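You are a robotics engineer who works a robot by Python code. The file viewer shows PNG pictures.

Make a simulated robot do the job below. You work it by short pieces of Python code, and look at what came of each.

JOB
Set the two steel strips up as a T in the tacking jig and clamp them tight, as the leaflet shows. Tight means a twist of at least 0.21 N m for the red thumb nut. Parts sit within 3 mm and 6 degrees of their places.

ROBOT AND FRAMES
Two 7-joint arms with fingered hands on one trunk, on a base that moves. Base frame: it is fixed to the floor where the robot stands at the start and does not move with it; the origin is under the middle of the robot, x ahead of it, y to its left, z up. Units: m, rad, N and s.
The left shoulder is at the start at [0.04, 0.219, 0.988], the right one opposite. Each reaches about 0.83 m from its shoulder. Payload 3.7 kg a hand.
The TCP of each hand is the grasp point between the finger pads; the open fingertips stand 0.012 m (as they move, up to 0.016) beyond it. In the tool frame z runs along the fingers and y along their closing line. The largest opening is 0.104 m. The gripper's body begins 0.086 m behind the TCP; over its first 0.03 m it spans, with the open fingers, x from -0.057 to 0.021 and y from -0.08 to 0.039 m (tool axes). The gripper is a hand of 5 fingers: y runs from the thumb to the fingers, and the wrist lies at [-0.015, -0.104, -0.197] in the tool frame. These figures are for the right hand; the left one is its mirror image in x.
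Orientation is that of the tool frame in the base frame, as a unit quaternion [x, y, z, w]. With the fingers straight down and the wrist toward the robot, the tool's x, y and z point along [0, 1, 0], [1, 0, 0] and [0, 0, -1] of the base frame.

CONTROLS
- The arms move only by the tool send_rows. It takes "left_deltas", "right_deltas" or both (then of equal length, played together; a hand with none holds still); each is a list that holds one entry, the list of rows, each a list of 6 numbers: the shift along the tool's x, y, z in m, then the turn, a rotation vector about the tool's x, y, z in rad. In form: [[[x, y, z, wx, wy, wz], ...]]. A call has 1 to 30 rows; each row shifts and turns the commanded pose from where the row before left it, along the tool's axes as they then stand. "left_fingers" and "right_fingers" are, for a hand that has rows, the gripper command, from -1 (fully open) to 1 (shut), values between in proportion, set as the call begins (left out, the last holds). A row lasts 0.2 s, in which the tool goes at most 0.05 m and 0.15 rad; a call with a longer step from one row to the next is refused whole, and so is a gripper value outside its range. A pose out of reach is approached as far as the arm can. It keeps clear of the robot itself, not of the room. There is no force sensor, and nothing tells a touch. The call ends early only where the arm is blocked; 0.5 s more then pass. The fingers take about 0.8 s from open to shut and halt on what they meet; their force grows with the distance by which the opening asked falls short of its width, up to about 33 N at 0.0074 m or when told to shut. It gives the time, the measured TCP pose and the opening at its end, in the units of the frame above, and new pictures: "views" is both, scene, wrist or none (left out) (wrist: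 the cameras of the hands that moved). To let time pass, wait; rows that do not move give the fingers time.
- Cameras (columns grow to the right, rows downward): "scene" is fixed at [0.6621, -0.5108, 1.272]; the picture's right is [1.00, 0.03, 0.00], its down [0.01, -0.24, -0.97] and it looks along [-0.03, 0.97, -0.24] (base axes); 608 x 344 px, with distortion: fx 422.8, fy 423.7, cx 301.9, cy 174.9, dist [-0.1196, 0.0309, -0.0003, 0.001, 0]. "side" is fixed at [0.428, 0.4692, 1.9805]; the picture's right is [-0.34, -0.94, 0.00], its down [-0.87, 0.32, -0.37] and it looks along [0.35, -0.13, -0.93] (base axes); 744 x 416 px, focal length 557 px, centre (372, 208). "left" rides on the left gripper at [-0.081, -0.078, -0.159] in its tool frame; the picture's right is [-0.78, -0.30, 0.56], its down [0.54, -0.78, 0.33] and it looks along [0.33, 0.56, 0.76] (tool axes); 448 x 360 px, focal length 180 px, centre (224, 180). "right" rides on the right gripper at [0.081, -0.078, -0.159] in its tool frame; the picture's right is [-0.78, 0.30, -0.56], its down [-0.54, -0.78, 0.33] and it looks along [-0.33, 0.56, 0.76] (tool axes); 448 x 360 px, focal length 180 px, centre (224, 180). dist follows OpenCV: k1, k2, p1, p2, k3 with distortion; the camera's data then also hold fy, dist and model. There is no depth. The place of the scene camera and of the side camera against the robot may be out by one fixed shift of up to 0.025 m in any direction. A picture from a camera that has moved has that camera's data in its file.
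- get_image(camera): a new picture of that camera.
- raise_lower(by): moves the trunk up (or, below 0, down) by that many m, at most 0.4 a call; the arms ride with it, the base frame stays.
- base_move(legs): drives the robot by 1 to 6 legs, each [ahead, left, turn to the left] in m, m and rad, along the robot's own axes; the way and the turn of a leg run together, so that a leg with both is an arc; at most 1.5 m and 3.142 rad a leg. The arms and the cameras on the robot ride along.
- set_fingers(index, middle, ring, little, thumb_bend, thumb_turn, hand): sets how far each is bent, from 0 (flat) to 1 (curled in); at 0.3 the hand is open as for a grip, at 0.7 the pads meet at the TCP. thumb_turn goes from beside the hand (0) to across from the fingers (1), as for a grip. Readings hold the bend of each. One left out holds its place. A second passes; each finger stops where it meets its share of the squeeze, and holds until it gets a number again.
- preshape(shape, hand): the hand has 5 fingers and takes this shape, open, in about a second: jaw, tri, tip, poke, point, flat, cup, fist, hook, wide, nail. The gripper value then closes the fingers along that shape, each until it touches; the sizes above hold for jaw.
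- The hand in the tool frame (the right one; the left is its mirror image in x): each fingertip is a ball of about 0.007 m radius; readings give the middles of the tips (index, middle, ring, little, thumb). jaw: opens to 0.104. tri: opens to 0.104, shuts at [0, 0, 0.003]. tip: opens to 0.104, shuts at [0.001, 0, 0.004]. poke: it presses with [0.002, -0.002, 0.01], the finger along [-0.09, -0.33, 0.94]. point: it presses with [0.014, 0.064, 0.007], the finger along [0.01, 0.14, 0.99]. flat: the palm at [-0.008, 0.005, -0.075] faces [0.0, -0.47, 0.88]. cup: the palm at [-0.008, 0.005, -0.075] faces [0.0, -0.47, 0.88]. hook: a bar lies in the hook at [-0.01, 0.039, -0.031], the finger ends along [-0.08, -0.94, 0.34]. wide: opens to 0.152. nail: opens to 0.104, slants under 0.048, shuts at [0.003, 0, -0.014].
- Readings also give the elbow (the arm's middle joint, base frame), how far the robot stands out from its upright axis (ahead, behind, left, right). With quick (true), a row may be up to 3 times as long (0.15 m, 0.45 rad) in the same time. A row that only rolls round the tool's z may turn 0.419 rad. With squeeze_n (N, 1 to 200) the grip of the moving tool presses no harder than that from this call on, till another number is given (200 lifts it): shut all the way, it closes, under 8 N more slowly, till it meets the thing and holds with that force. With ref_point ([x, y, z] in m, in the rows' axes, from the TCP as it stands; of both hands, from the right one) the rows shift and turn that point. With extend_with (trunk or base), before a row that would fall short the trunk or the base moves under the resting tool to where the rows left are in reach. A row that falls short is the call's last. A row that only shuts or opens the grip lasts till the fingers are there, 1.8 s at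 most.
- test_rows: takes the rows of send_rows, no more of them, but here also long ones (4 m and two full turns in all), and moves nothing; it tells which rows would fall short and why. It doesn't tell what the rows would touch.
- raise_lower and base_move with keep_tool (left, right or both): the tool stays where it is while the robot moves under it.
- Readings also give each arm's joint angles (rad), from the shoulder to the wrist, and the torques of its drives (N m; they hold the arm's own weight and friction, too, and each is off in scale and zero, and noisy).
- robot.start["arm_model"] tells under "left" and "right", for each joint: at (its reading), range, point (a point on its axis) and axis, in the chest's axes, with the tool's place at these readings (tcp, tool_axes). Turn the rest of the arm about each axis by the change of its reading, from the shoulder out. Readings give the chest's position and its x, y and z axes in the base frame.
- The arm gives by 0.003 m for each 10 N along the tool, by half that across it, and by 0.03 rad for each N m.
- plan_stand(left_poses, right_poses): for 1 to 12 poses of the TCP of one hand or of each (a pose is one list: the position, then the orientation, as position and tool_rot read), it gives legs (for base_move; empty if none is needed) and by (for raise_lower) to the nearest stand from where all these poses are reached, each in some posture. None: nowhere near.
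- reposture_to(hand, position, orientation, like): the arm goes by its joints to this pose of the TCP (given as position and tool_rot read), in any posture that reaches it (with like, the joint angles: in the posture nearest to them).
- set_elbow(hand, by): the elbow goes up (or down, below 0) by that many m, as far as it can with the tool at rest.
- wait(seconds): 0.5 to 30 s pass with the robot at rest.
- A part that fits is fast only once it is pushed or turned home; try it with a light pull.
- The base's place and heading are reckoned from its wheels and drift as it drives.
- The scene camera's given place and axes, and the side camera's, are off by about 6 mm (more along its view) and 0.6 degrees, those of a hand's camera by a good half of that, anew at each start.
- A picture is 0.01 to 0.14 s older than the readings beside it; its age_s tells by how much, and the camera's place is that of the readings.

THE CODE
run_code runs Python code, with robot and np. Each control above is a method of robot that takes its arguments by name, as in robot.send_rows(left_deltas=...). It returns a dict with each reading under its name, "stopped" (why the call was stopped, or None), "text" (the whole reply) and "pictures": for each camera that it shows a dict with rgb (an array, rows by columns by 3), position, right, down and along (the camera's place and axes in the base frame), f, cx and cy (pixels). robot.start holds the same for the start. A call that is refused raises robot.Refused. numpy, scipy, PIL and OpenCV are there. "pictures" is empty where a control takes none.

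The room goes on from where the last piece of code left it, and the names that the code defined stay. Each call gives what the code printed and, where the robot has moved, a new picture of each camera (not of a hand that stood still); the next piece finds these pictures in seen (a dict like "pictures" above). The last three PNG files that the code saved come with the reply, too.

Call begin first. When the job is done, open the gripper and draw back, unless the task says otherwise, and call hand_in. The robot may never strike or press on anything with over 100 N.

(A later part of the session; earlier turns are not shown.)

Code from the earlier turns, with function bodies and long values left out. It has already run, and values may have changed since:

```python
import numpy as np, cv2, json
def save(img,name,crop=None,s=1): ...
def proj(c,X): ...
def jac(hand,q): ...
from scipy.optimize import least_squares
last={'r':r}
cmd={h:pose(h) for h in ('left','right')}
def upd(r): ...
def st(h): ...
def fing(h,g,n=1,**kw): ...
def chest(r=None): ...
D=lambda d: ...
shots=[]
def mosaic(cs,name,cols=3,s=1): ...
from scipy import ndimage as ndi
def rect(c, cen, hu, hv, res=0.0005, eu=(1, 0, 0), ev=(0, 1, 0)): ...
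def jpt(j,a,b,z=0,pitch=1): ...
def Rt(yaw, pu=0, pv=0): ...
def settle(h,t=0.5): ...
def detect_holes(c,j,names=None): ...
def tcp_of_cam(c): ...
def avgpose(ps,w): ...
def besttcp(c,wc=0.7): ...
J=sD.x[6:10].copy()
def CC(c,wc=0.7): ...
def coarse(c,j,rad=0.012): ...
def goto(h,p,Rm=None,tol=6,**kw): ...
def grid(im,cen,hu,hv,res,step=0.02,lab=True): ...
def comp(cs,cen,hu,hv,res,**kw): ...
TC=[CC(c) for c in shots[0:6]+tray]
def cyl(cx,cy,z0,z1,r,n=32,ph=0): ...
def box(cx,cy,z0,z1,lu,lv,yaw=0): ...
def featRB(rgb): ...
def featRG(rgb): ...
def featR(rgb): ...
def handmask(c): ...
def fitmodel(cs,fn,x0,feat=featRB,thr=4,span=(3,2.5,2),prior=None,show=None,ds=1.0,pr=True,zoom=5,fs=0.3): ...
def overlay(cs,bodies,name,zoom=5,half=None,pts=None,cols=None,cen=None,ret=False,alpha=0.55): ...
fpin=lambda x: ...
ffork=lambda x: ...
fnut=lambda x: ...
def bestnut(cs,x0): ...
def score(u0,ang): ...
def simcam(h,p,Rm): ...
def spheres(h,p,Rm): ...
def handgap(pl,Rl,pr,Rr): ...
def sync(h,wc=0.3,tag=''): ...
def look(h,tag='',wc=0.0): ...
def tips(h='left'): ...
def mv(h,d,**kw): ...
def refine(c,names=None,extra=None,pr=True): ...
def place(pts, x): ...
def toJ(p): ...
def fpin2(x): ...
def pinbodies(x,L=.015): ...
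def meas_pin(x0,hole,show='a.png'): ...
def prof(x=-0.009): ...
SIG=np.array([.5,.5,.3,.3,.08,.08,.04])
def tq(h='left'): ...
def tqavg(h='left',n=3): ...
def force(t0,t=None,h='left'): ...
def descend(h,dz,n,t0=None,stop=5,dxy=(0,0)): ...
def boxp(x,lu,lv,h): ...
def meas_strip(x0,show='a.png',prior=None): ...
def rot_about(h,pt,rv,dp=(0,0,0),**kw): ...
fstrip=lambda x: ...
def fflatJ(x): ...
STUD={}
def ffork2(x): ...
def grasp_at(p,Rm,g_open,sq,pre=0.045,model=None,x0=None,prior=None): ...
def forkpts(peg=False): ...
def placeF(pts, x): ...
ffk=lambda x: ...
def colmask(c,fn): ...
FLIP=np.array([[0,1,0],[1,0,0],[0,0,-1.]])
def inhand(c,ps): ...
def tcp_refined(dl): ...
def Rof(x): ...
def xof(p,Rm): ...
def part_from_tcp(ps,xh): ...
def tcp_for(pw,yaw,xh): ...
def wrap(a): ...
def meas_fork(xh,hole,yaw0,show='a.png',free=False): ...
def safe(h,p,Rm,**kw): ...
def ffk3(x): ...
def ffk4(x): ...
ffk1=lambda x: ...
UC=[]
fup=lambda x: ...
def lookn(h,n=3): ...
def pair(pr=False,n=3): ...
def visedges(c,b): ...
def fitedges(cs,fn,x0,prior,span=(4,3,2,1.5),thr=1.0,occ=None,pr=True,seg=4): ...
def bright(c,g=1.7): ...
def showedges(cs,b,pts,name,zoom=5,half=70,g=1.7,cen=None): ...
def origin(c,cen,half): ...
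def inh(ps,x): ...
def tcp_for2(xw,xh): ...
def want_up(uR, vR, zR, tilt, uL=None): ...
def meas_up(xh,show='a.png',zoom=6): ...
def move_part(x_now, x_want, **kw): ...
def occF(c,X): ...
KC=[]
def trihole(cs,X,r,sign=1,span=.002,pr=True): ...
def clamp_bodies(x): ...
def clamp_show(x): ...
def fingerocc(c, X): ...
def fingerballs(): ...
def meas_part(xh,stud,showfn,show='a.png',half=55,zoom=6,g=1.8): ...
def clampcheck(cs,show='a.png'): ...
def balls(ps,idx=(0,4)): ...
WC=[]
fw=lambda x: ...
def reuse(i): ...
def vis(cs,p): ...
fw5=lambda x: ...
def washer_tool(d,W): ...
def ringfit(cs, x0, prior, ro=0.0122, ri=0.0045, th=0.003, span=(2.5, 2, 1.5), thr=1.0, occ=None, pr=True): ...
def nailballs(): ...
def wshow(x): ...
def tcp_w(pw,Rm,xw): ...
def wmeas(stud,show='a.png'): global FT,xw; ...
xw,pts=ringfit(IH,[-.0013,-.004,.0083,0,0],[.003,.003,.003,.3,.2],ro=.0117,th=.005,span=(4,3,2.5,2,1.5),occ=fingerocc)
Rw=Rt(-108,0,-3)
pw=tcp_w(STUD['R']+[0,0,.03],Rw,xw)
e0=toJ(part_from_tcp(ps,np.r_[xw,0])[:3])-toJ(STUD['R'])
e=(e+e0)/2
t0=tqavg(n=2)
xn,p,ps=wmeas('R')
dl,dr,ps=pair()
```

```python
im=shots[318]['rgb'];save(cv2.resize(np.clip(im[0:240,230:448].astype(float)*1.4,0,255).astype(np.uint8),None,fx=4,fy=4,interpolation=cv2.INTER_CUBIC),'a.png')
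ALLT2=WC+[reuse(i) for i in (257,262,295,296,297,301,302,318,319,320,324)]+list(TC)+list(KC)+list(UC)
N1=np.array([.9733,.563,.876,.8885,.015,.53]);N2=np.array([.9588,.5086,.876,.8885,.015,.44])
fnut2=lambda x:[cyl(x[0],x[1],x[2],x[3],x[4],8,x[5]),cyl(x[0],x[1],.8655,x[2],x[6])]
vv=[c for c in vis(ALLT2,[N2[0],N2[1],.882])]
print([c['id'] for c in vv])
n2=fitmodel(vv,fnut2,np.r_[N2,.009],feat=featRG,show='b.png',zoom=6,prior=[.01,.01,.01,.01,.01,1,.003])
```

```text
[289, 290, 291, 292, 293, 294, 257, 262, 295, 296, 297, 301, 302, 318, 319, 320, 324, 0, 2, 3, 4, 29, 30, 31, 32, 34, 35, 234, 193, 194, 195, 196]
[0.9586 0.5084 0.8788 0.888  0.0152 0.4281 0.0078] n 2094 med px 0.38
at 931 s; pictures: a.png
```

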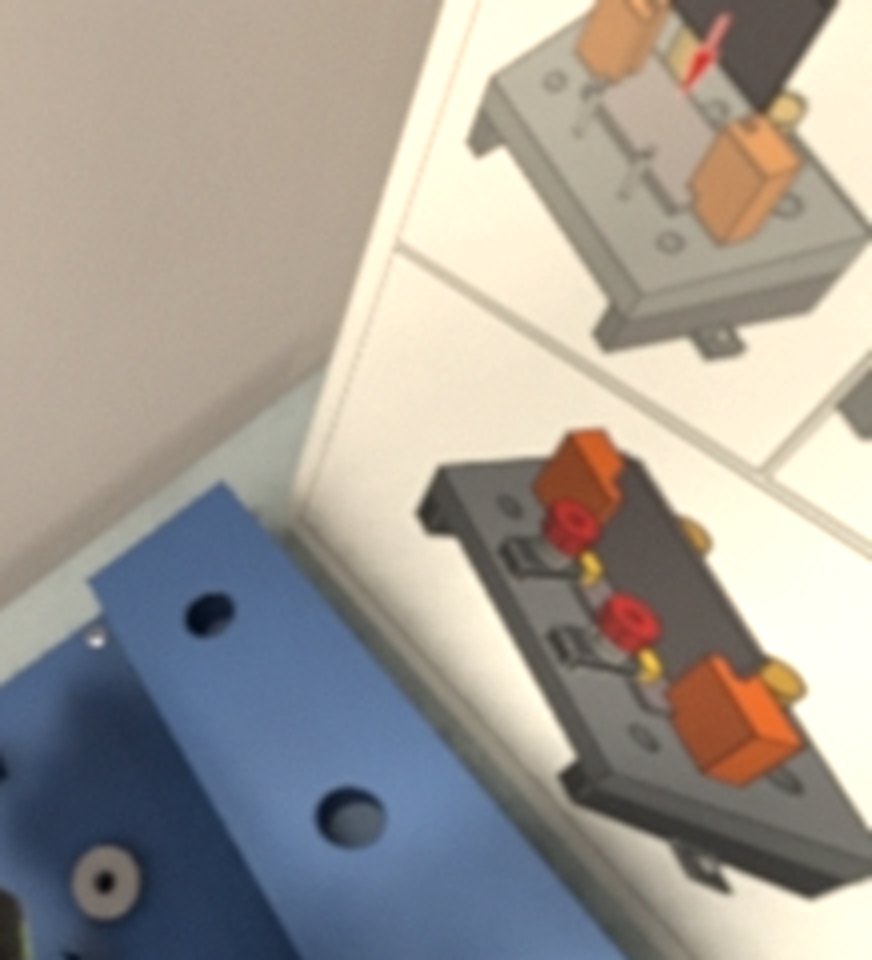

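```python
safe('left',[.95,.30,1.01],D(-60),quiet=True)
upd(robot.preshape(shape='tri',hand='left'));fing('left',0.1,n=4);tips()
NC=[]
for p,yaw in (([.985,.47,.93],-70),([1.0,.52,.925],-30),([.99,.56,.925],10),([.95,.55,.925],-15)):
    safe('left',p,D(yaw),quiet=True);NC.append(sync('left'));st('left')
old=[reuse(i) for i in (257,294,297,320,324)]
n2=fitmodel(NC+old,fnut2,n2,feat=featRG,show='a.png',zoom=6,prior=[.01,.01,.01,.01,.01,1,.003])
n1=fitmodel(NC[:3]+[reuse(i) for i in (257,262,292,294)],fnut2,np.r_[N1[:2],n2[2:5],N1[5],n2[6]],feat=featRG,show='b.png',zoom=6,prior=[.01,.01,.01,.01,.01,1,.003])
```

```text
tips i,m,t [[-9.2, 31.0, 3.6], [9.2, 30.0, 4.4], [0.3, -32.0, 3.2]] w 0.0462 bend [0.52, 0.52, 0.95, 0.96, 0.52, 1.0]
left p [0.984  0.4701 0.9307] err mm [-1.1 -0.3  0.5] deg [-0.    0.02 -0.03] w 0.0462 elb [0.67 0.55 1.13] q [ 0.92  1.25 -0.89  1.33  1.99 -1.36 -1.28]
left p [1.     0.5171 0.9233] err mm [-0.5 -1.  -0.8] deg [ 0.01  0.04 -0.09] w 0.0462 elb [0.62 0.57 1.15] q [ 0.81  1.41 -0.91  1.47  1.85 -0.92 -0.65]
left p [0.9891 0.5611 0.9242] err mm [-0.   1.4  0.1] deg [-0.   -0.02 -0.  ] w 0.0462 elb [0.59 0.57 1.18] q [ 0.76  1.54 -0.95  1.68  1.26 -0.78  0.44]
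left p [0.9486 0.5501 0.924 ] err mm [-1.   0.2 -0.3] deg [-0.04  0.08 -0.  ] w 0.0462 elb [0.57 0.58 1.2 ] q [ 0.72  1.66 -1.    1.67  1.84 -0.66 -0.38]
[0.9586 0.5082 0.8795 0.8876 0.0154 0.422  0.008 ] n 619 med px 0.31
[0.9731 0.5631 0.8752 0.8889 0.0149 0.531  0.0072] n 504 med px 0.27
at 945 s; pictures: scene, left, side, a.png, b.png
```

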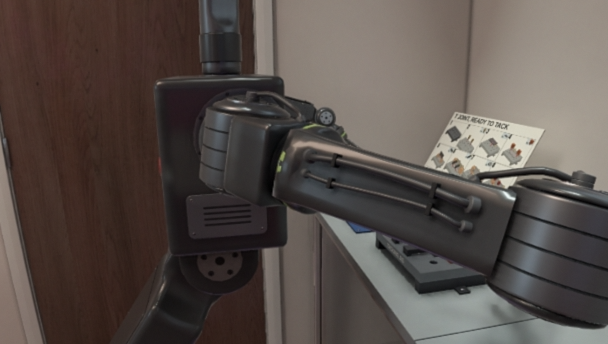

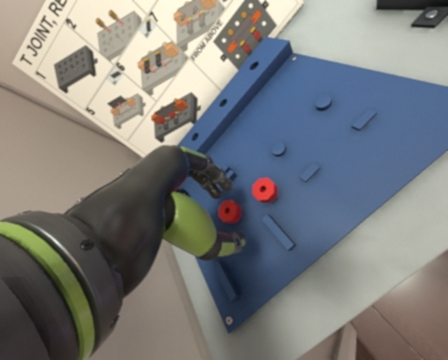

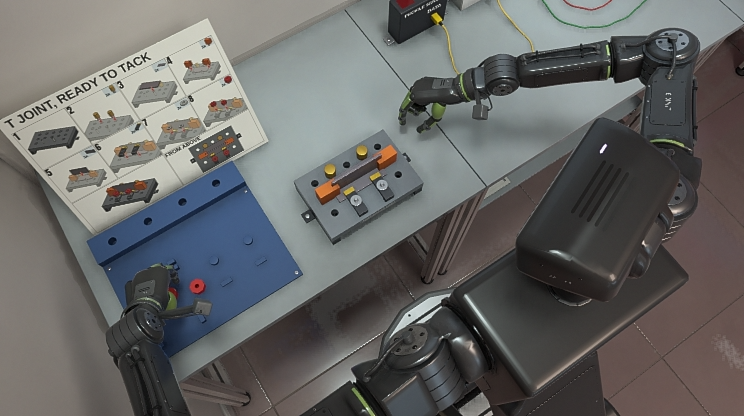

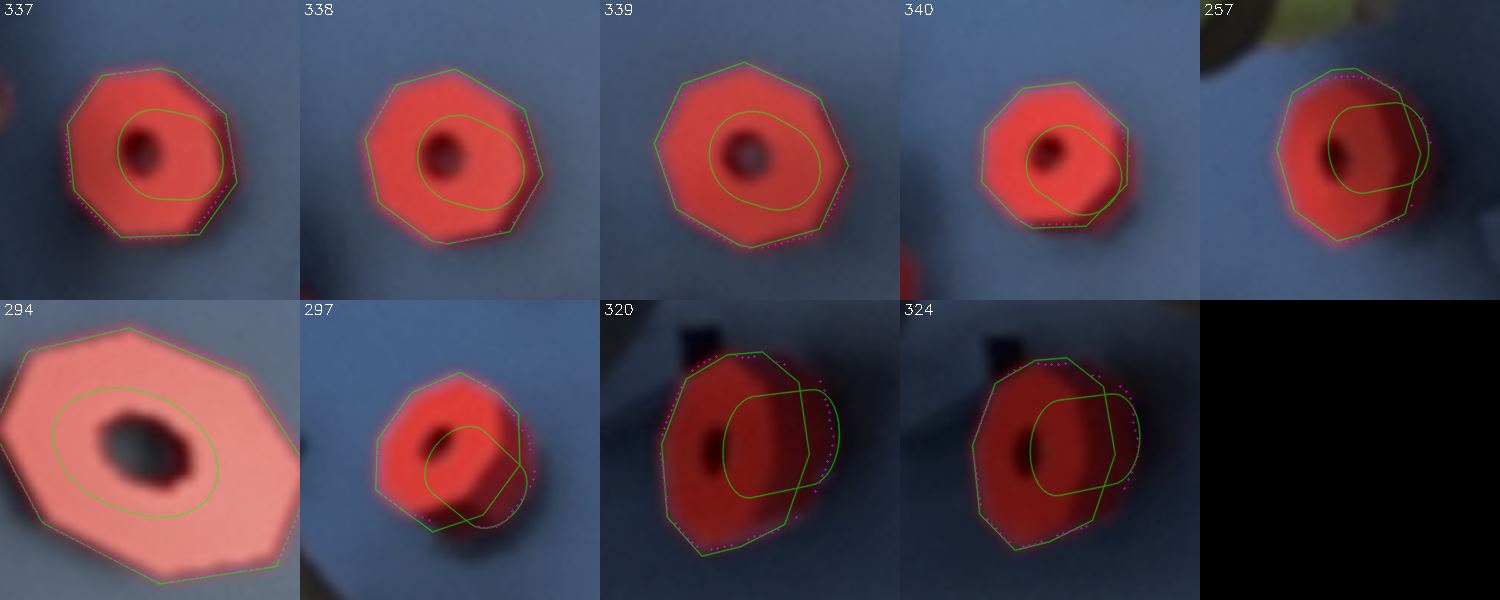

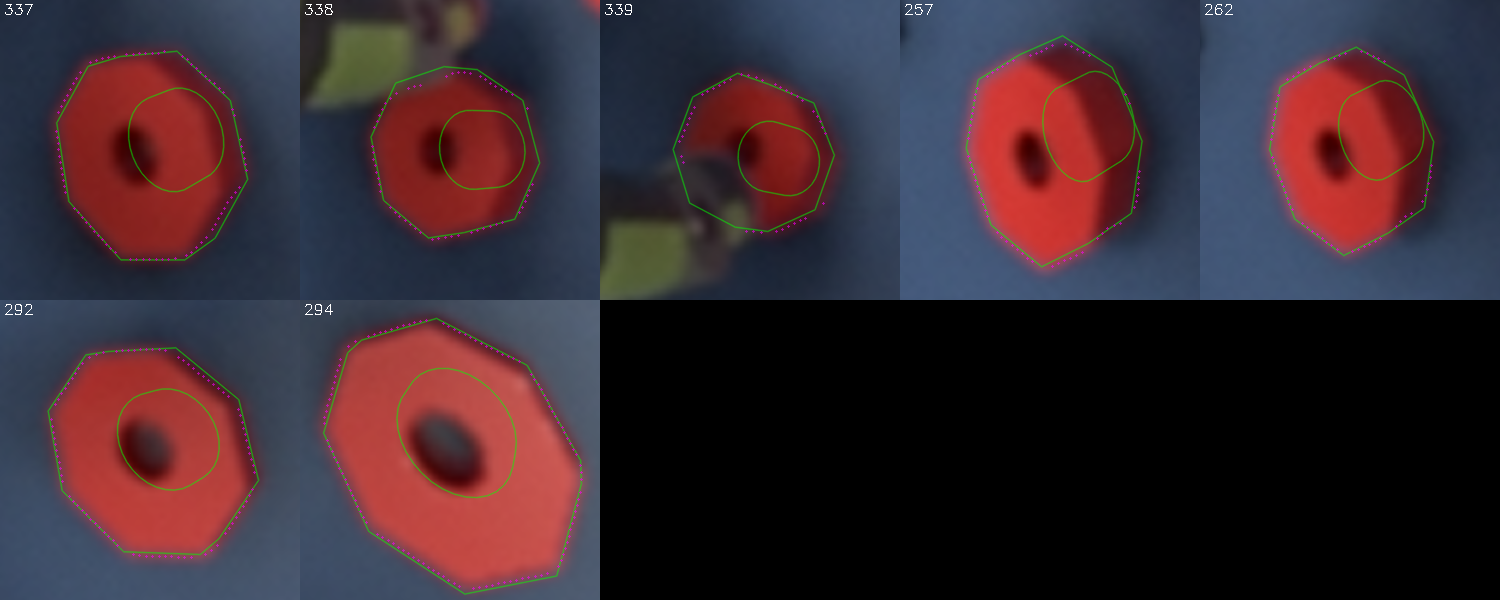

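```python
fn3=lambda x:[cyl(x[0],x[1],.8745,x[2],.015,8,x[3])]
n2=fitmodel(NC+[reuse(294),reuse(297),reuse(257)],fn3,[.9586,.5082,.8885,.425],feat=featRG)
n1=fitmodel(NC[:2]+[reuse(i) for i in (257,262,292,294)],fn3,[.9731,.5631,.8888,.531],feat=featRG)
yw=np.degrees(n2[3])-22.5;Rg=D(yw);print(yw)
gp=np.r_[n2[:2],.8855]-Rg@[0,-.001,0]
safe('left',gp+[0,0,.04],Rg,quiet=True,left_fingers=.1)
d0,d1=grasp_at(gp,Rg,0.1,12,pre=.035)
overlay([bright(d0,1.6),bright(d1,1.6)],fn3(n2)+balls(d1['best'],(0,1,4)),'a.png',zoom=8,half=45,alpha=.3)
```

```text
[0.9586 0.5084 0.8885 0.4376] n 520 med px 0.43
[0.9732 0.5632 0.8887 0.5367] n 507 med px 0.24
2.573183488624853
grasp err [ 1.2 -0.1 -0.7]
left p [0.9598 0.5075 0.8854] err mm [-0.9 -0.8  0.5] deg [-0.06  0.03  0.01] w 0.0218 elb [0.59 0.57 1.19] q [ 0.64  1.58 -1.    1.85  1.15 -0.64  0.53]
 tips i,m,t [[-9.2, 17.0, 4.5], [8.8, 16.9, 4.1], [-0.6, -19.8, 3.5]] w 0.0218 bend [0.62, 0.62, 1.0, 1.0, 0.61, 1.0]
at 952 s; pictures: scene, left, side, a.png
```

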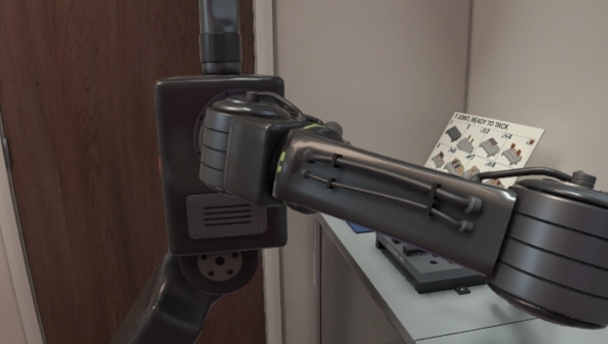

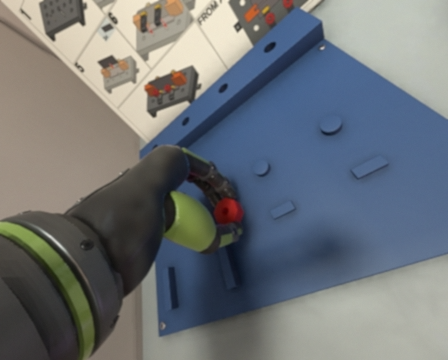

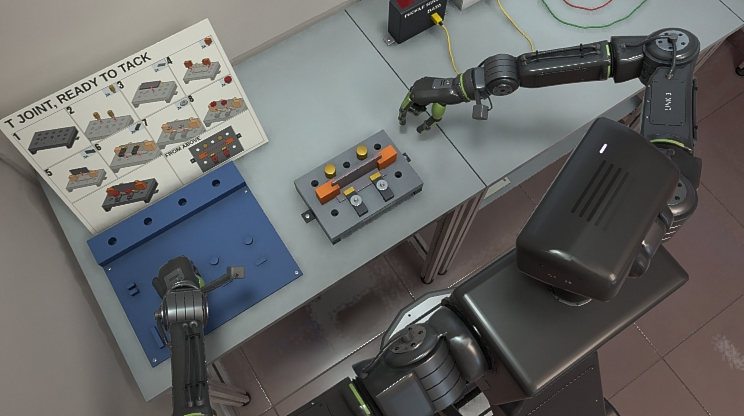

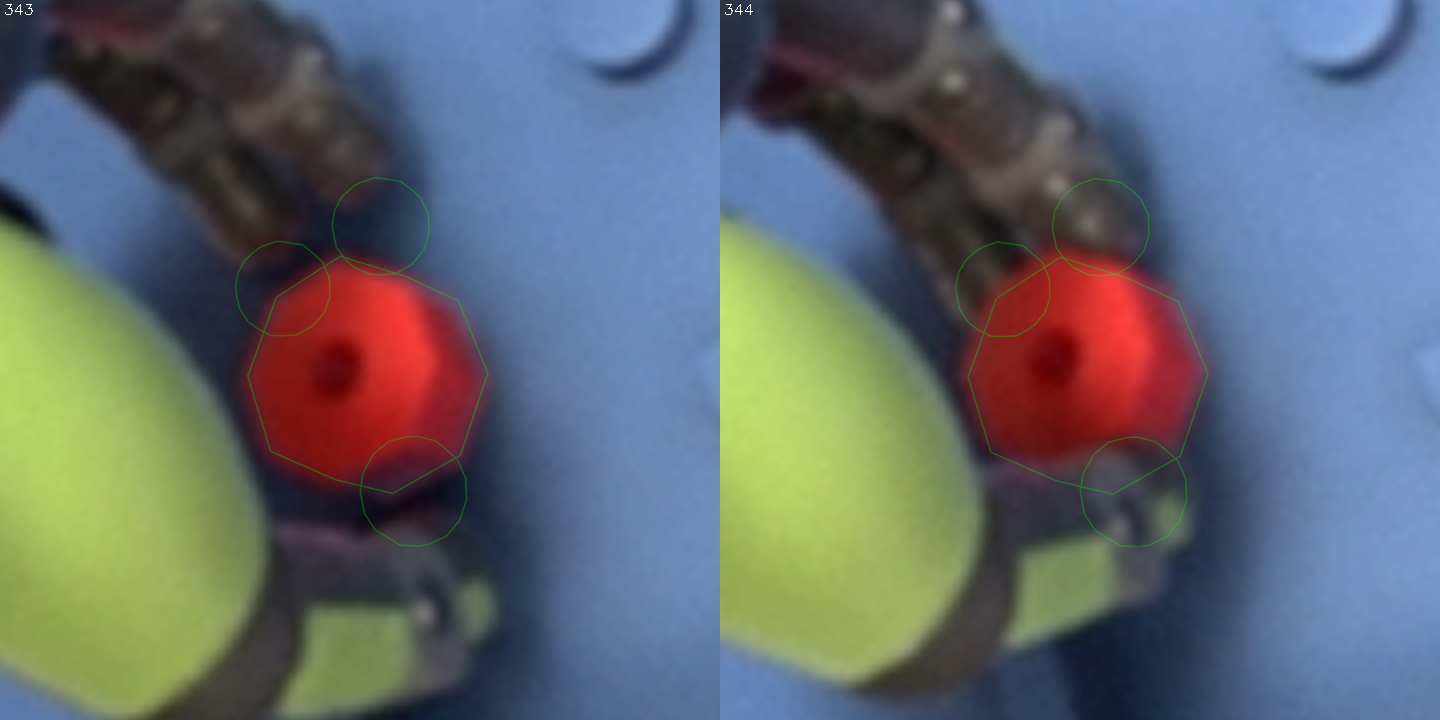

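```python
xh0=inh(d1['best'],np.r_[n2[:3],0,0,n2[3]]);print(np.round(xh0[:3]*1000,1),np.round(np.degrees(xh0[3:]),1))
mv('left',(0,0,.02),step=.005,quiet=True);mv('left',(0,0,.04),step=.012,quiet=True);tips()
safe('left',[.94,.28,1.0],D(-10),step=.025,quiet=True)
safe('left',jpt(J,-.045,.01,.095),D(-10),step=.025,quiet=True)
safe('left',jpt(J,-.045,.01,.075),D(-10),step=.008,quiet=True)
P1=pair();tips()
safe('left',jpt(J,-.048,.02,.07),D(-50),step=.008,quiet=True)
P2=pair()
safe('left',jpt(J,-.048,.02,.07),D(-125),step=.008,quiet=True)
P3=pair();tips()
IH=[inhand(c,ps) for dl,dr,ps in (P1,P2,P3) for c in (dl,dr)]
NH=.0145;NL=.0232;NRH=.009
def nutb(x): return [placeF(cyl(0,0,-NH,0,.015,8,0),x),placeF(cyl(0,0,-NL,-NH,NRH),x)]
overlay([bright(c,1.6) for c in IH],nutb(xh0),'a.png',zoom=6,half=42,alpha=.4,cols=3)
```

```text
[-2.2  0.3  3.5] [ 0.1 -0.3 22.5]
 tips i,m,t [[-9.2, 17.0, 4.5], [8.8, 16.9, 4.1], [-0.6, -19.8, 3.5]] w 0.0218 bend [0.62, 0.62, 1.0, 1.0, 0.61, 1.0]
 tips i,m,t [[-9.2, 17.0, 4.5], [8.8, 16.9, 4.1], [-0.4, -19.6, 3.2]] w 0.0217 bend [0.63, 0.62, 1.0, 1.0, 0.61, 1.0]
 tips i,m,t [[-9.2, 17.0, 4.5], [8.8, 16.9, 4.1], [-0.4, -19.6, 3.2]] w 0.0217 bend [0.63, 0.62, 1.0, 1.0, 0.61, 1.0]
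at 966 s; pictures: scene, left, side, a.png
```

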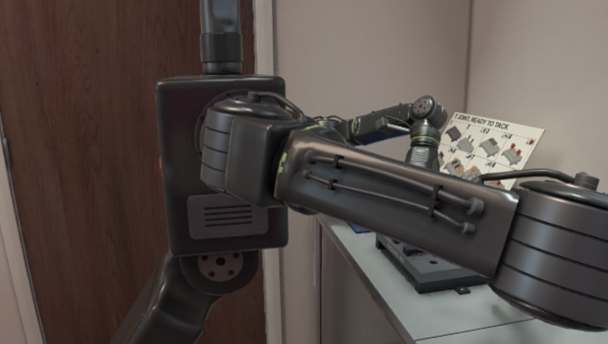

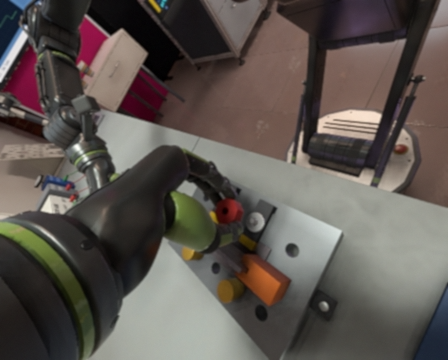

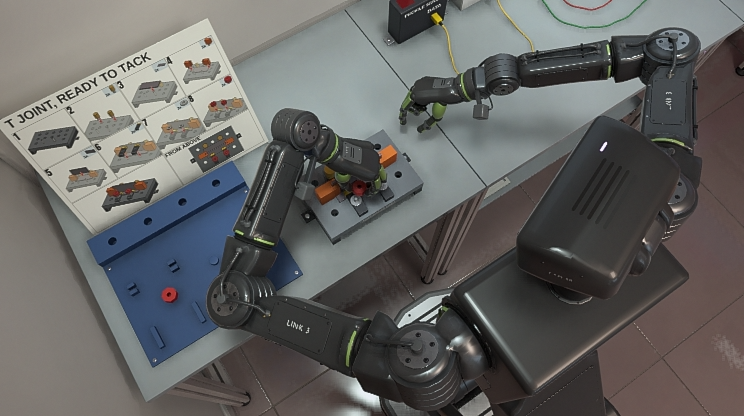

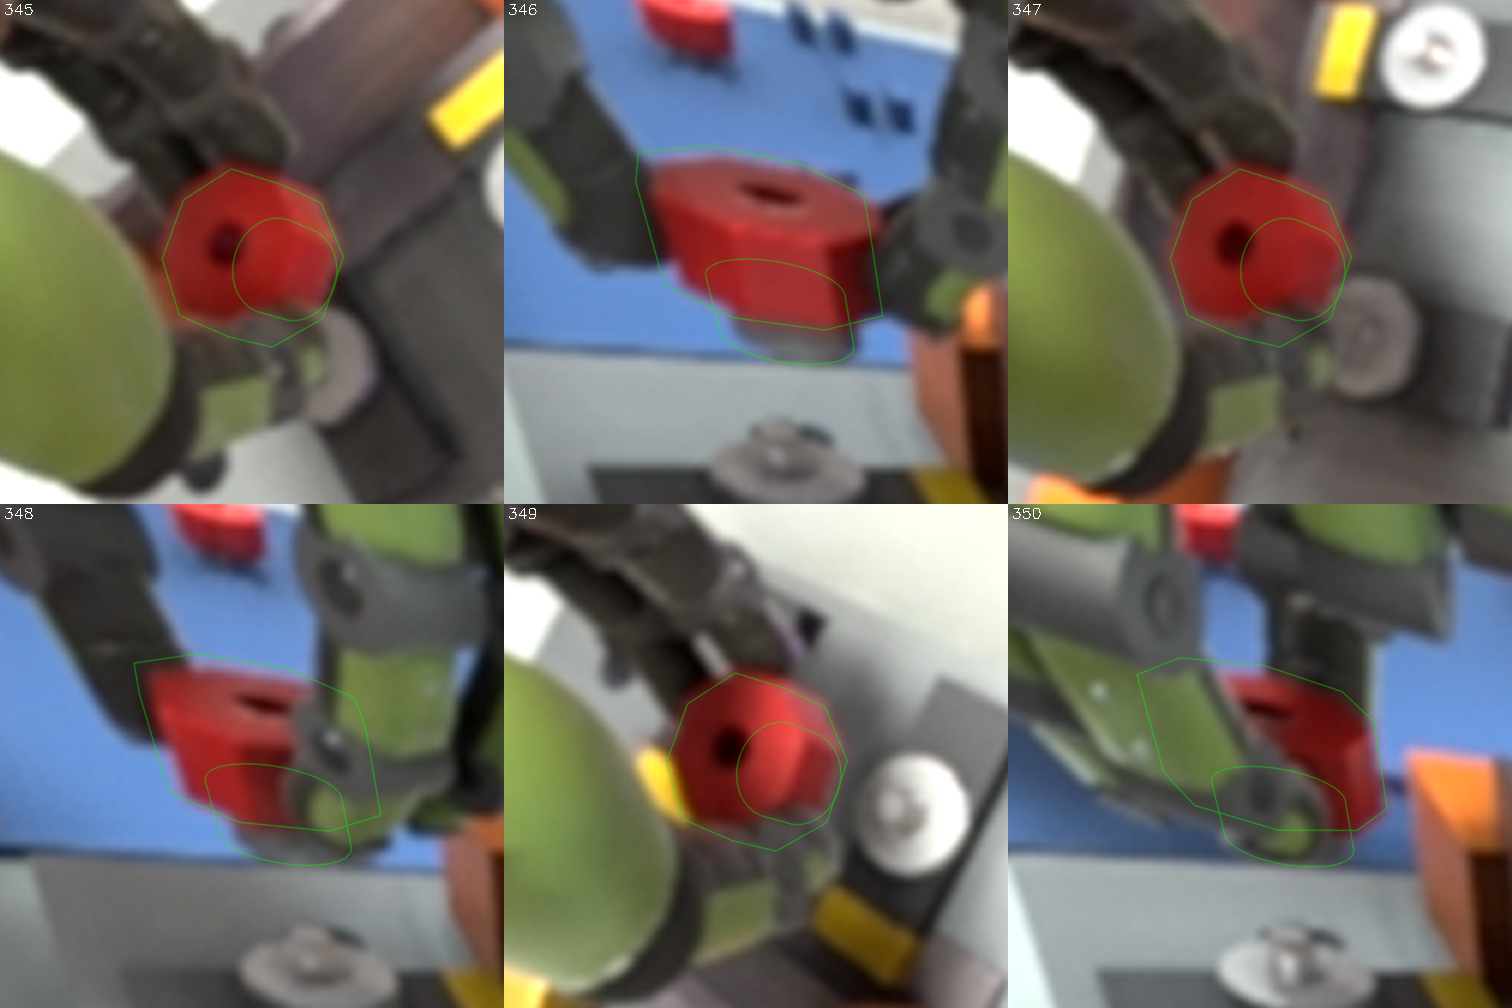

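```python
def nutedges(c,x,nh):
    b=placeF(cyl(0,0,-nh,0,.015,8,0),x);Rm=Rof(x);E=[]
    fv=[(c['position']-(b[k]+b[(k+1)%8])/2)@(Rm@[np.cos((k+.5)*np.pi/4),np.sin((k+.5)*np.pi/4),0])>0 for k in range(8)]
    for k in range(8):
        E.append((8+k,8+(k+1)%8))
        if fv[k]: E.append((k,(k+1)%8))
        if fv[k] or fv[k-1]: E.append((k,8+k))
    return E
def nutfit(cs,x0,prior,span=(3,2,1.5),occ=None,thr=1.2,nh=None,pr=True):
    x=np.array(x0,float);IM=[np.sqrt(c.get('rgbf',c['rgb']).astype(np.float32))*16 for c in cs]
    body=lambda x:placeF(cyl(0,0,-(x[6] if len(x)>6 else NH),0,.015,8,0),x[:6])
    for sp in span:
        obs=[];b=body(x)
        for ci,c in enumerate(cs):
            p=proj(c,b);m=c.get('nmask')
            for a_,b_ in nutedges(c,x[:6],x[6] if len(x)>6 else NH):
                L_=np.linalg.norm(p[b_]-p[a_])
                if L_<3.5: continue
                n=max(1,int((L_-2)/3));e=(p[b_]-p[a_])/L_;nr=np.array([e[1],-e[0]]);hl=min(3,L_-2)/2
                for k in range(n):
                    tt=(1+(k+.5)*(L_-2)/n)/L_;q=p[a_]+tt*(p[b_]-p[a_])
                    if not(5<q[0]<442 and 5<q[1]<354): continue
                    if m is not None and m[int(q[1]),int(q[0])]: continue
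                    if occ is not None and occ(c,b[a_]+tt*(b[b_]-b[a_])): continue
                    t=np.arange(-sp-1,sp+1.01,.2);S_=q+t[:,None,None]*nr+np.linspace(-hl,hl,5)[None,:,None]*e
                    v=np.stack([ndi.map_coordinates(IM[ci][...,ch],[S_[...,1],S_[...,0]],order=3,prefilter=False,mode='nearest').mean(1) for ch in range(3)],1)
                    if (v[:,0]-v[:,1]).max()<20: continue
                    g=np.linalg.norm(np.gradient(v,axis=0)*5,axis=1)
                    pk=[i for i in range(2,len(t)-2) if g[i]>=g[i-1] and g[i]>g[i+1] and g[i]>thr and abs(t[i])<sp]
                    if not pk: continue
                    i=max(pk,key=lambda i:g[i]**.5*np.exp(-.5*(t[i]/(.7*sp))**2))
                    o=t[i]+.1*(g[i-1]-g[i+1])/(g[i-1]-2*g[i]+g[i+1]-1e-9)
                    obs.append((ci,a_,b_,tt,*(q+o*nr),*nr,min(1,g[i]/6)**.5))
        O=np.array(obs)
        def f(x):
            b=body(x);out=[]
            for ci,c in enumerate(cs):
                o=O[O[:,0]==ci];p=proj(c,b);q=p[o[:,1].astype(int)]*(1-o[:,3:4])+p[o[:,2].astype(int)]*o[:,3:4]
                out.append(((q-o[:,4:6])*o[:,6:8]).sum(1)*o[:,8])
            return np.concatenate(out+[(x-np.array(x0))/np.array(prior)*.3])
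        s_=least_squares(f,x,loss='cauchy',f_scale=.4,x_scale=1e-3);x=s_.x
    if pr: print('nut',np.round(x[:3]*1000,1),np.round(np.degrees(x[3:6]),1),np.round(x[6:]*1000,1),'n',len(O),'med',round(float(np.median(np.abs(s_.fun))),2))
    nutfit.cost=s_.cost/len(O);nutfit.n=len(O)
    return x,[O[O[:,0]==i][:,4:6] for i in range(len(cs))]
def fingerballs(r1=.0085,r2=.009):
    t=np.array(last['r']['left_fingertips']);B=[]
    for i in (0,1):
        ch=[t[i],t[i]+[0,.013,-.012],t[i]+[0,.027,-.037]]
        for a,b in zip(ch,ch[1:]): B+=[(FLIP@(a+(b-a)*s),r1) for s in np.linspace(0,1,5)]
    ch=[t[4],t[4]+[0,-.011,-.018],t[4]+[0,-.013,-.05]]
    for a,b in zip(ch,ch[1:]): B+=[(FLIP@(a+(b-a)*s),r2) for s in np.linspace(0,1,5)]
    return B
FT=fingerballs()
xh,pts=nutfit(IH,np.r_[xh0+[.0007,0,-.001,0,0,0],.014],[.002,.002,.002,.06,.06,.15,.002],occ=fingerocc)
NH=float(xh[6]);xh=xh[:6];NRH=.008;NL=.022
overlay([bright(c,1.6) for c in IH],nutb(xh),'a.png',zoom=8,half=30,alpha=.4,cols=3,pts=pts)
```

```text
nut [-0.3  0.4  2.1] [-0.6  0.2 23.5] [13.1] n 139 med 0.25
at 966 s; pictures: a.png
```

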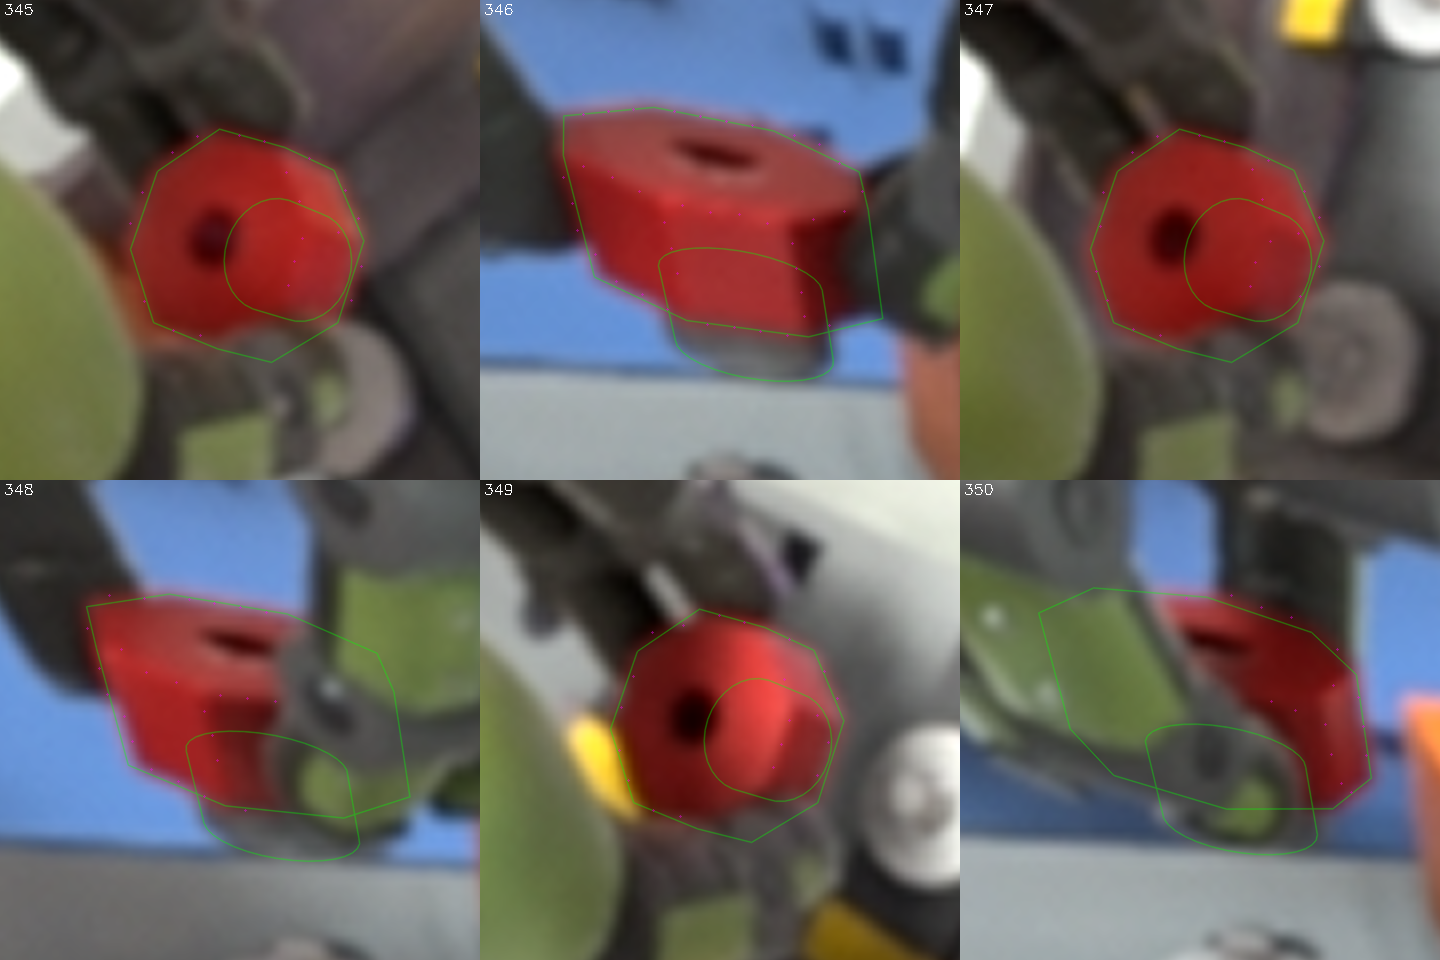

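```python
c=IH[1]
def prof(c,xp,name,g=2.0):
    res=.0002;hu=.05;hv=.075;cen=np.array([0,xp,.03])
    im,X=rect(c,cen,hu,hv,res,eu=(0,0,1),ev=(-1,0,0));im=np.clip(im.astype(float)*g,0,255).astype(np.uint8)
    for z in np.arange(-.02,.081,.01):
        y=int(round((hu-(z-.03))/res));cv2.putText(im,'%d'%round(z*1000),(0,y+4),0,.4,(255,255,0),1)
        for yy in np.arange(-.07,.071,.01):
            x=int(round((hv+yy)/res));cv2.drawMarker(im,(x,y),(0,255,255),cv2.MARKER_CROSS,5,1)
            if abs(z+.01)<1e-6: cv2.putText(im,'%d'%round(yy*1000),(x-8,y+25),0,.4,(255,255,0),1)
    return im
print(c['position'])
mosaic([prof(c,-.015,'a'),prof(c,-.006,'a')],'a.png',2)
```

```text
[ 0.0095 -0.2371  0.0933]
at 966 s; pictures: a.png
```

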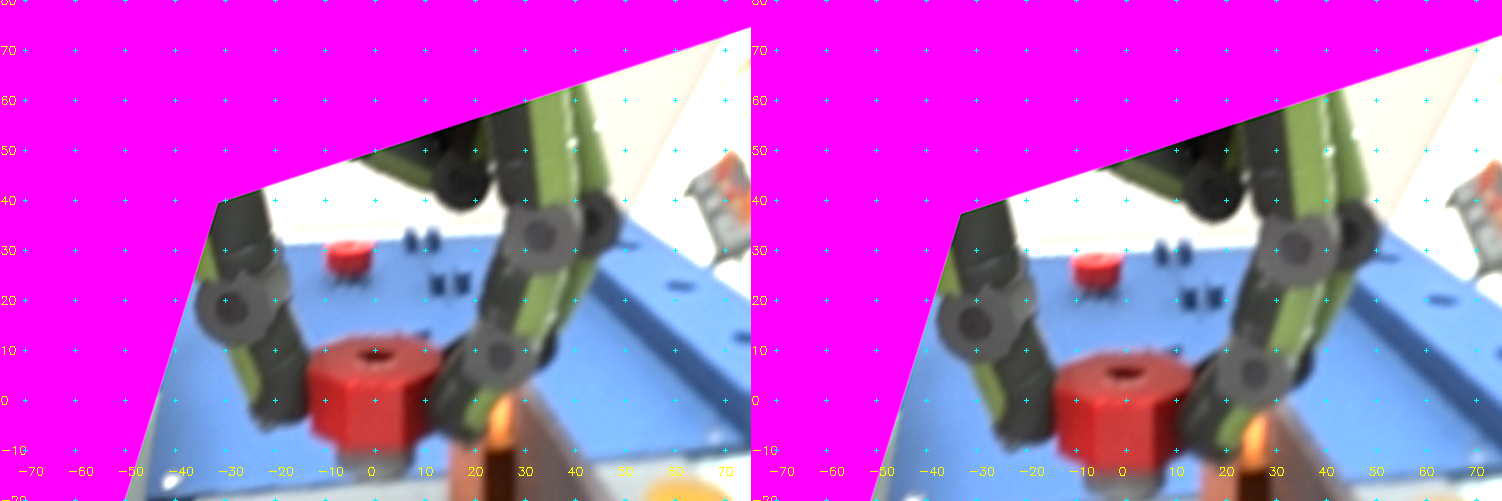

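```python
def nutpos(xh,stud,n=1):
    settle('left');dl=refine(lookn('left',n),pr=False);ps=tcp_refined(dl);x=part_from_tcp(ps,xh)
    e=(toJ(x[:3])-toJ(STUD[stud])*[1,1,0])*1000
    yaw=np.degrees(np.arctan2(ps[1][1,1],ps[1][0,1]))
    return e,x,ps,dl,yaw
def tcp_n(stud,ztop,yaw,xh): return np.r_[STUD[stud][:2],J[2]+ztop]-(D(yaw)@FLIP)@xh[:3]
safe('left',tcp_n('L',.06,-55,xh),D(-55),step=.005,quiet=True)
for yaw in (-55,-75,-95,-115,-135,-95,-55):
    safe('left',tcp_n('L',.06,yaw,xh),D(yaw),step=.005,quiet=True)
    e,x,ps,dl,ym=nutpos(xh,'L')
    print(yaw,np.round(e,1),'tilt',np.round(np.degrees(x[3:5]),1),'yaw',round(ym,1),'q',np.round(last['r']['left_joint angles'],2),'tq',np.round(tq(),2))
```

```text
-55 [ 0.3  1.1 60.6] tilt [-0.4  0.3] yaw -55.1 q [ 1.03  0.91 -1.04  2.21  1.21 -1.19  0.23] tq [12.11  2.69  6.64  1.97 -0.13  0.87 -0.13]
-75 [-0.2  1.6 60.1] tilt [-0.2  0.4] yaw -75.0 q [ 1.05  0.89 -1.03  2.08  1.5  -1.19 -0.25] tq [12.66  2.93  6.87  1.75  0.13  0.9  -0.06]
-95 [ 0.4  0.8 59.4] tilt [0.1 0.5] yaw -94.8 q [ 1.08  0.81 -1.03  1.93  1.7  -1.32 -0.67] tq [13.37  2.2   6.86  1.95  0.42  0.78 -0.04]
-115 [ 0.9  1.6 59.5] tilt [0.5 0.4] yaw -114.9 q [ 1.12  0.72 -1.05  1.78  1.83 -1.5  -1.02] tq [14.78  1.6   7.25  2.12  0.62  0.55 -0.07]
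-135 [ 0.9  0.9 59.4] tilt [0.9 0. ] yaw -135.0 q [ 1.16  0.61 -1.08  1.65  1.89 -1.7  -1.31] tq [15.34  1.58  7.02  1.87  0.72  0.35 -0.04]
-95 [ 0.5  1.4 60.4] tilt [0.1 0.1] yaw -94.9 q [ 1.08  0.82 -1.04  1.93  1.7  -1.31 -0.67] tq [13.9   2.38  7.    1.86  0.47  0.69 -0.13]
-55 [ 0.3  0.9 59.9] tilt [-0.   0.3] yaw -55.2 q [ 1.06  0.92 -1.07  2.21  1.22 -1.18  0.23] tq [12.48  2.31  6.82  1.73 -0.09  0.87 -0.15]
at 980 s; pictures: scene, left, side
```

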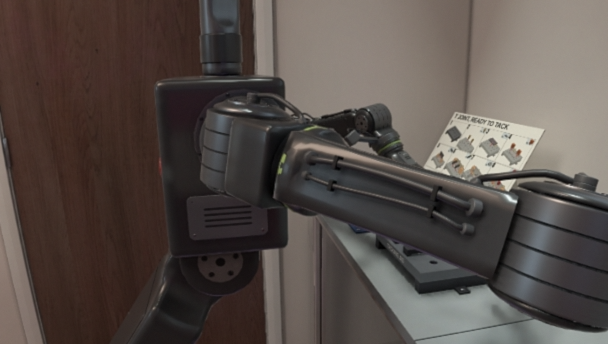

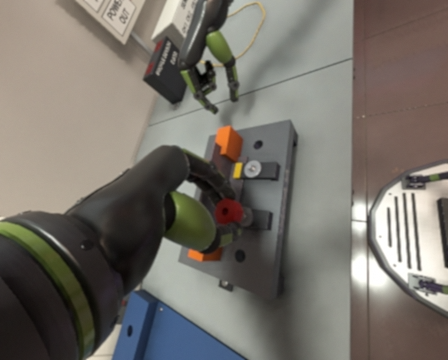

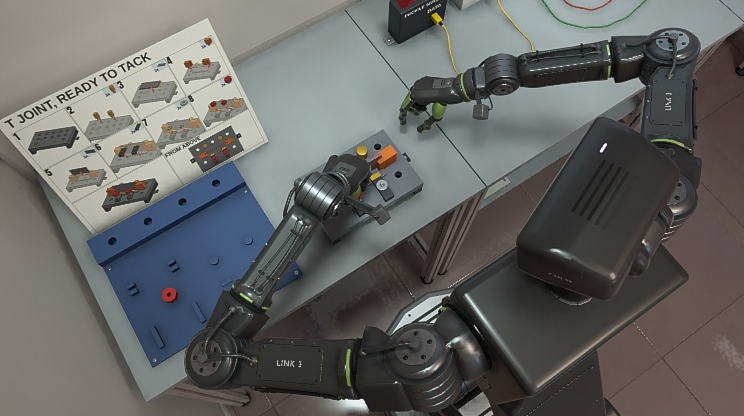

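```python
OFF=np.array([-.00045,-.0012,0])
def tcp_n(stud,ztop,yaw,xh): return np.r_[STUD[stud][:2],J[2]+ztop]-(D(yaw)@FLIP)@xh[:3]+OFF
def wrench(t0,t=None,h='left',cov=False):
    cp,cR=chest();Jm=jac(h,np.array(last['r'][h+'_joint angles']));t=tq(h) if t is None else t
    A=np.vstack([cR@Jm[:3],cR@Jm[3:]]).T/SIG[:,None];lam=np.diag([1/10,1/10,1/30,1/.25,1/.25,1/2])
    M=np.vstack([A,lam]);w=np.linalg.lstsq(M,np.r_[-(t-t0)/SIG,np.zeros(6)],rcond=None)[0]
    return (w,np.sqrt(np.diag(np.linalg.inv(M.T@M)))) if cov else w
goto('left',tcp_n('L',.0535,-45,xh),D(-45),step=.003,quiet=True)
e,x,ps,dl,ym=nutpos(xh,'L',2);print(np.round(e,1))
t0=tqavg(n=4);print(wrench(t0,cov=True)[1])
dr=refine(lookn('right',2),pr=False)
overlay([bright(dl,1.6),bright(dr,1.6)],nutb(x)+[cyl(*STUD['L'][:2],J[2]+.02,STUD['L'][2],.004)],'a.png',zoom=10,half=36,alpha=.3)
```

```text
[ 0.2 -0.  53.5]
[0.8985 1.0484 0.9385 0.2061 0.1813 0.108 ]
at 983 s; pictures: scene, left, side, a.png
```

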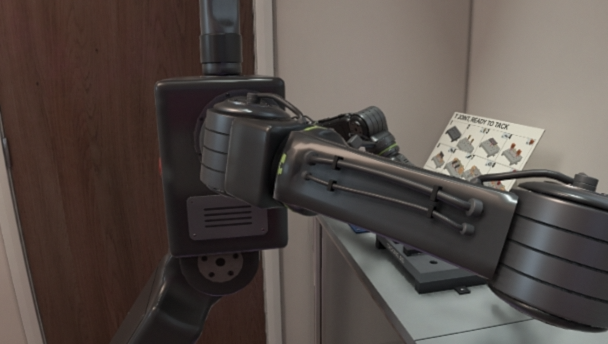

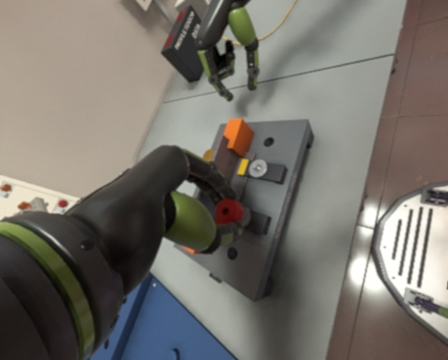

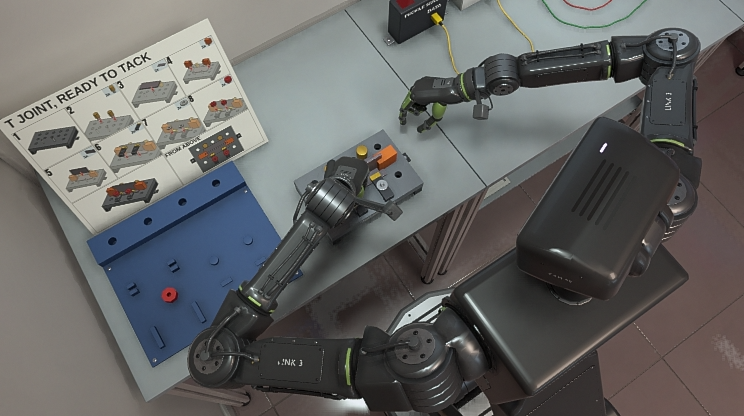

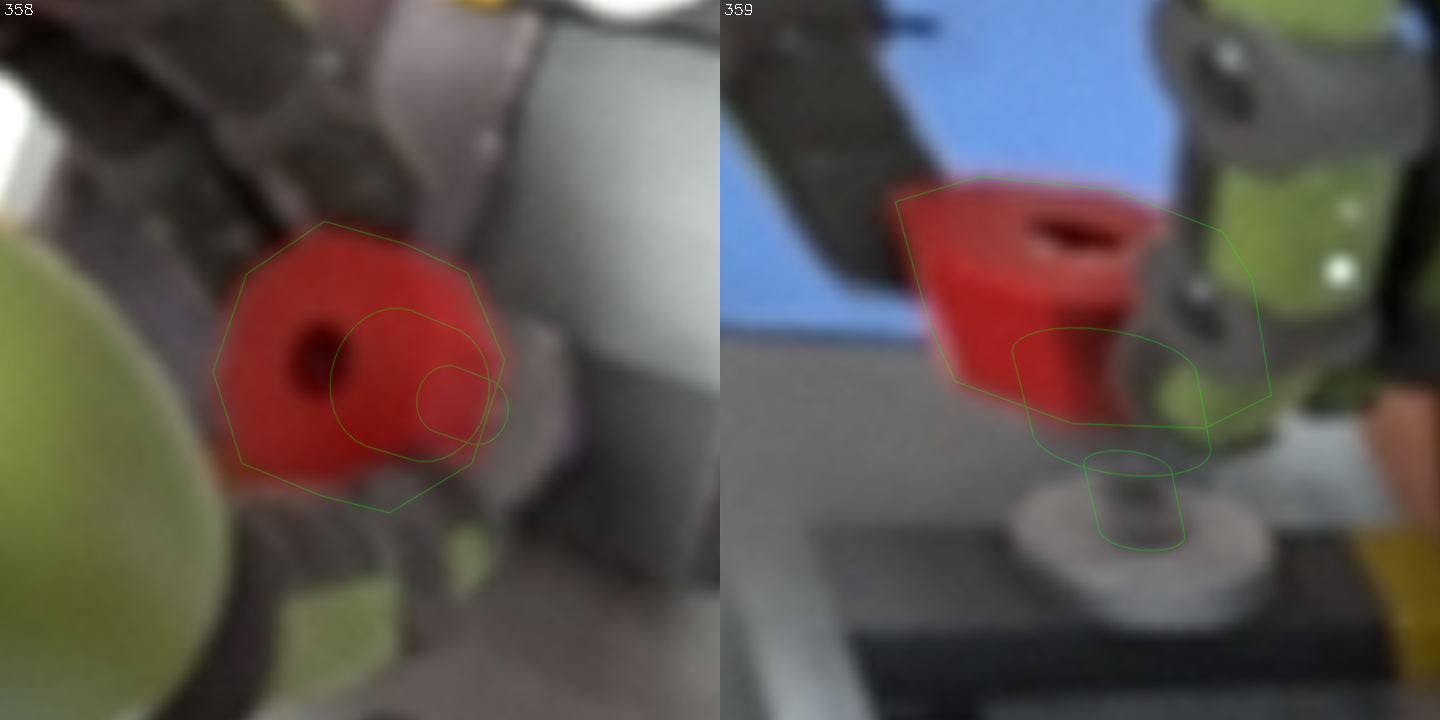

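```python
for i in range(12):
    mv('left',(0,0,-.001),step=.002,quiet=True)
    e,x,ps,dl,ym=nutpos(xh,'L');F=force(t0)
    print('cmd %.1f'%((cmd['left'][0][2]-J[2]+xh[2])*1000),np.round(e,1),'F',np.round(F,1))
    if F[2]>3.5: break
dl,dr,ps=pair();FT=fingerballs()
xn,pts=nutfit([inhand(dl,ps),inhand(dr,ps)],xh,[.001,.001,.001,.03,.03,.1],occ=fingerocc,span=(2,1.5))
x=part_from_tcp(ps,xn);print(np.round((toJ(x[:3])-toJ(STUD['L'])*[1,1,0])*1000,1))
overlay([bright(dl,1.6),bright(dr,1.6)],nutb(x)+[cyl(*STUD['L'][:2],J[2]+.02,STUD['L'][2],.004)],'a.png',zoom=10,half=36,alpha=.3)
```

```text
cmd 52.5 [-0.1  0.4 52.3] F [ 0.1  0.1 -0.1]
cmd 51.5 [-0.2  0.4 51.2] F [ 0.4 -0.3 -0.7]
cmd 50.5 [-0.1  0.7 50.2] F [0.1 0.1 0.2]
cmd 49.5 [ 0.1  0.6 49.2] F [ 0.5 -0.6  0.7]
cmd 48.5 [-0.7 -0.3 48.3] F [ 0.7 -0.5 -0.5]
cmd 47.5 [-0.6 -0.4 46.8] F [ 0.3 -2.7 -1.2]
cmd 46.5 [-0.5 -0.4 46.5] F [-0.7 -0.7  2.5]
cmd 45.5 [-0.5 -0.4 46.4] F [ 0.5 -1.8  1.5]
cmd 44.5 [-0.3 -0.3 45.8] F [-0.2 -1.6  4.1]
nut [0.5 0.6 2.8] [-1.   0.4 23.6] [] n 46 med 0.23
[ 0.4 -0.7 46.4]
at 994 s; pictures: scene, left, side, a.png
```

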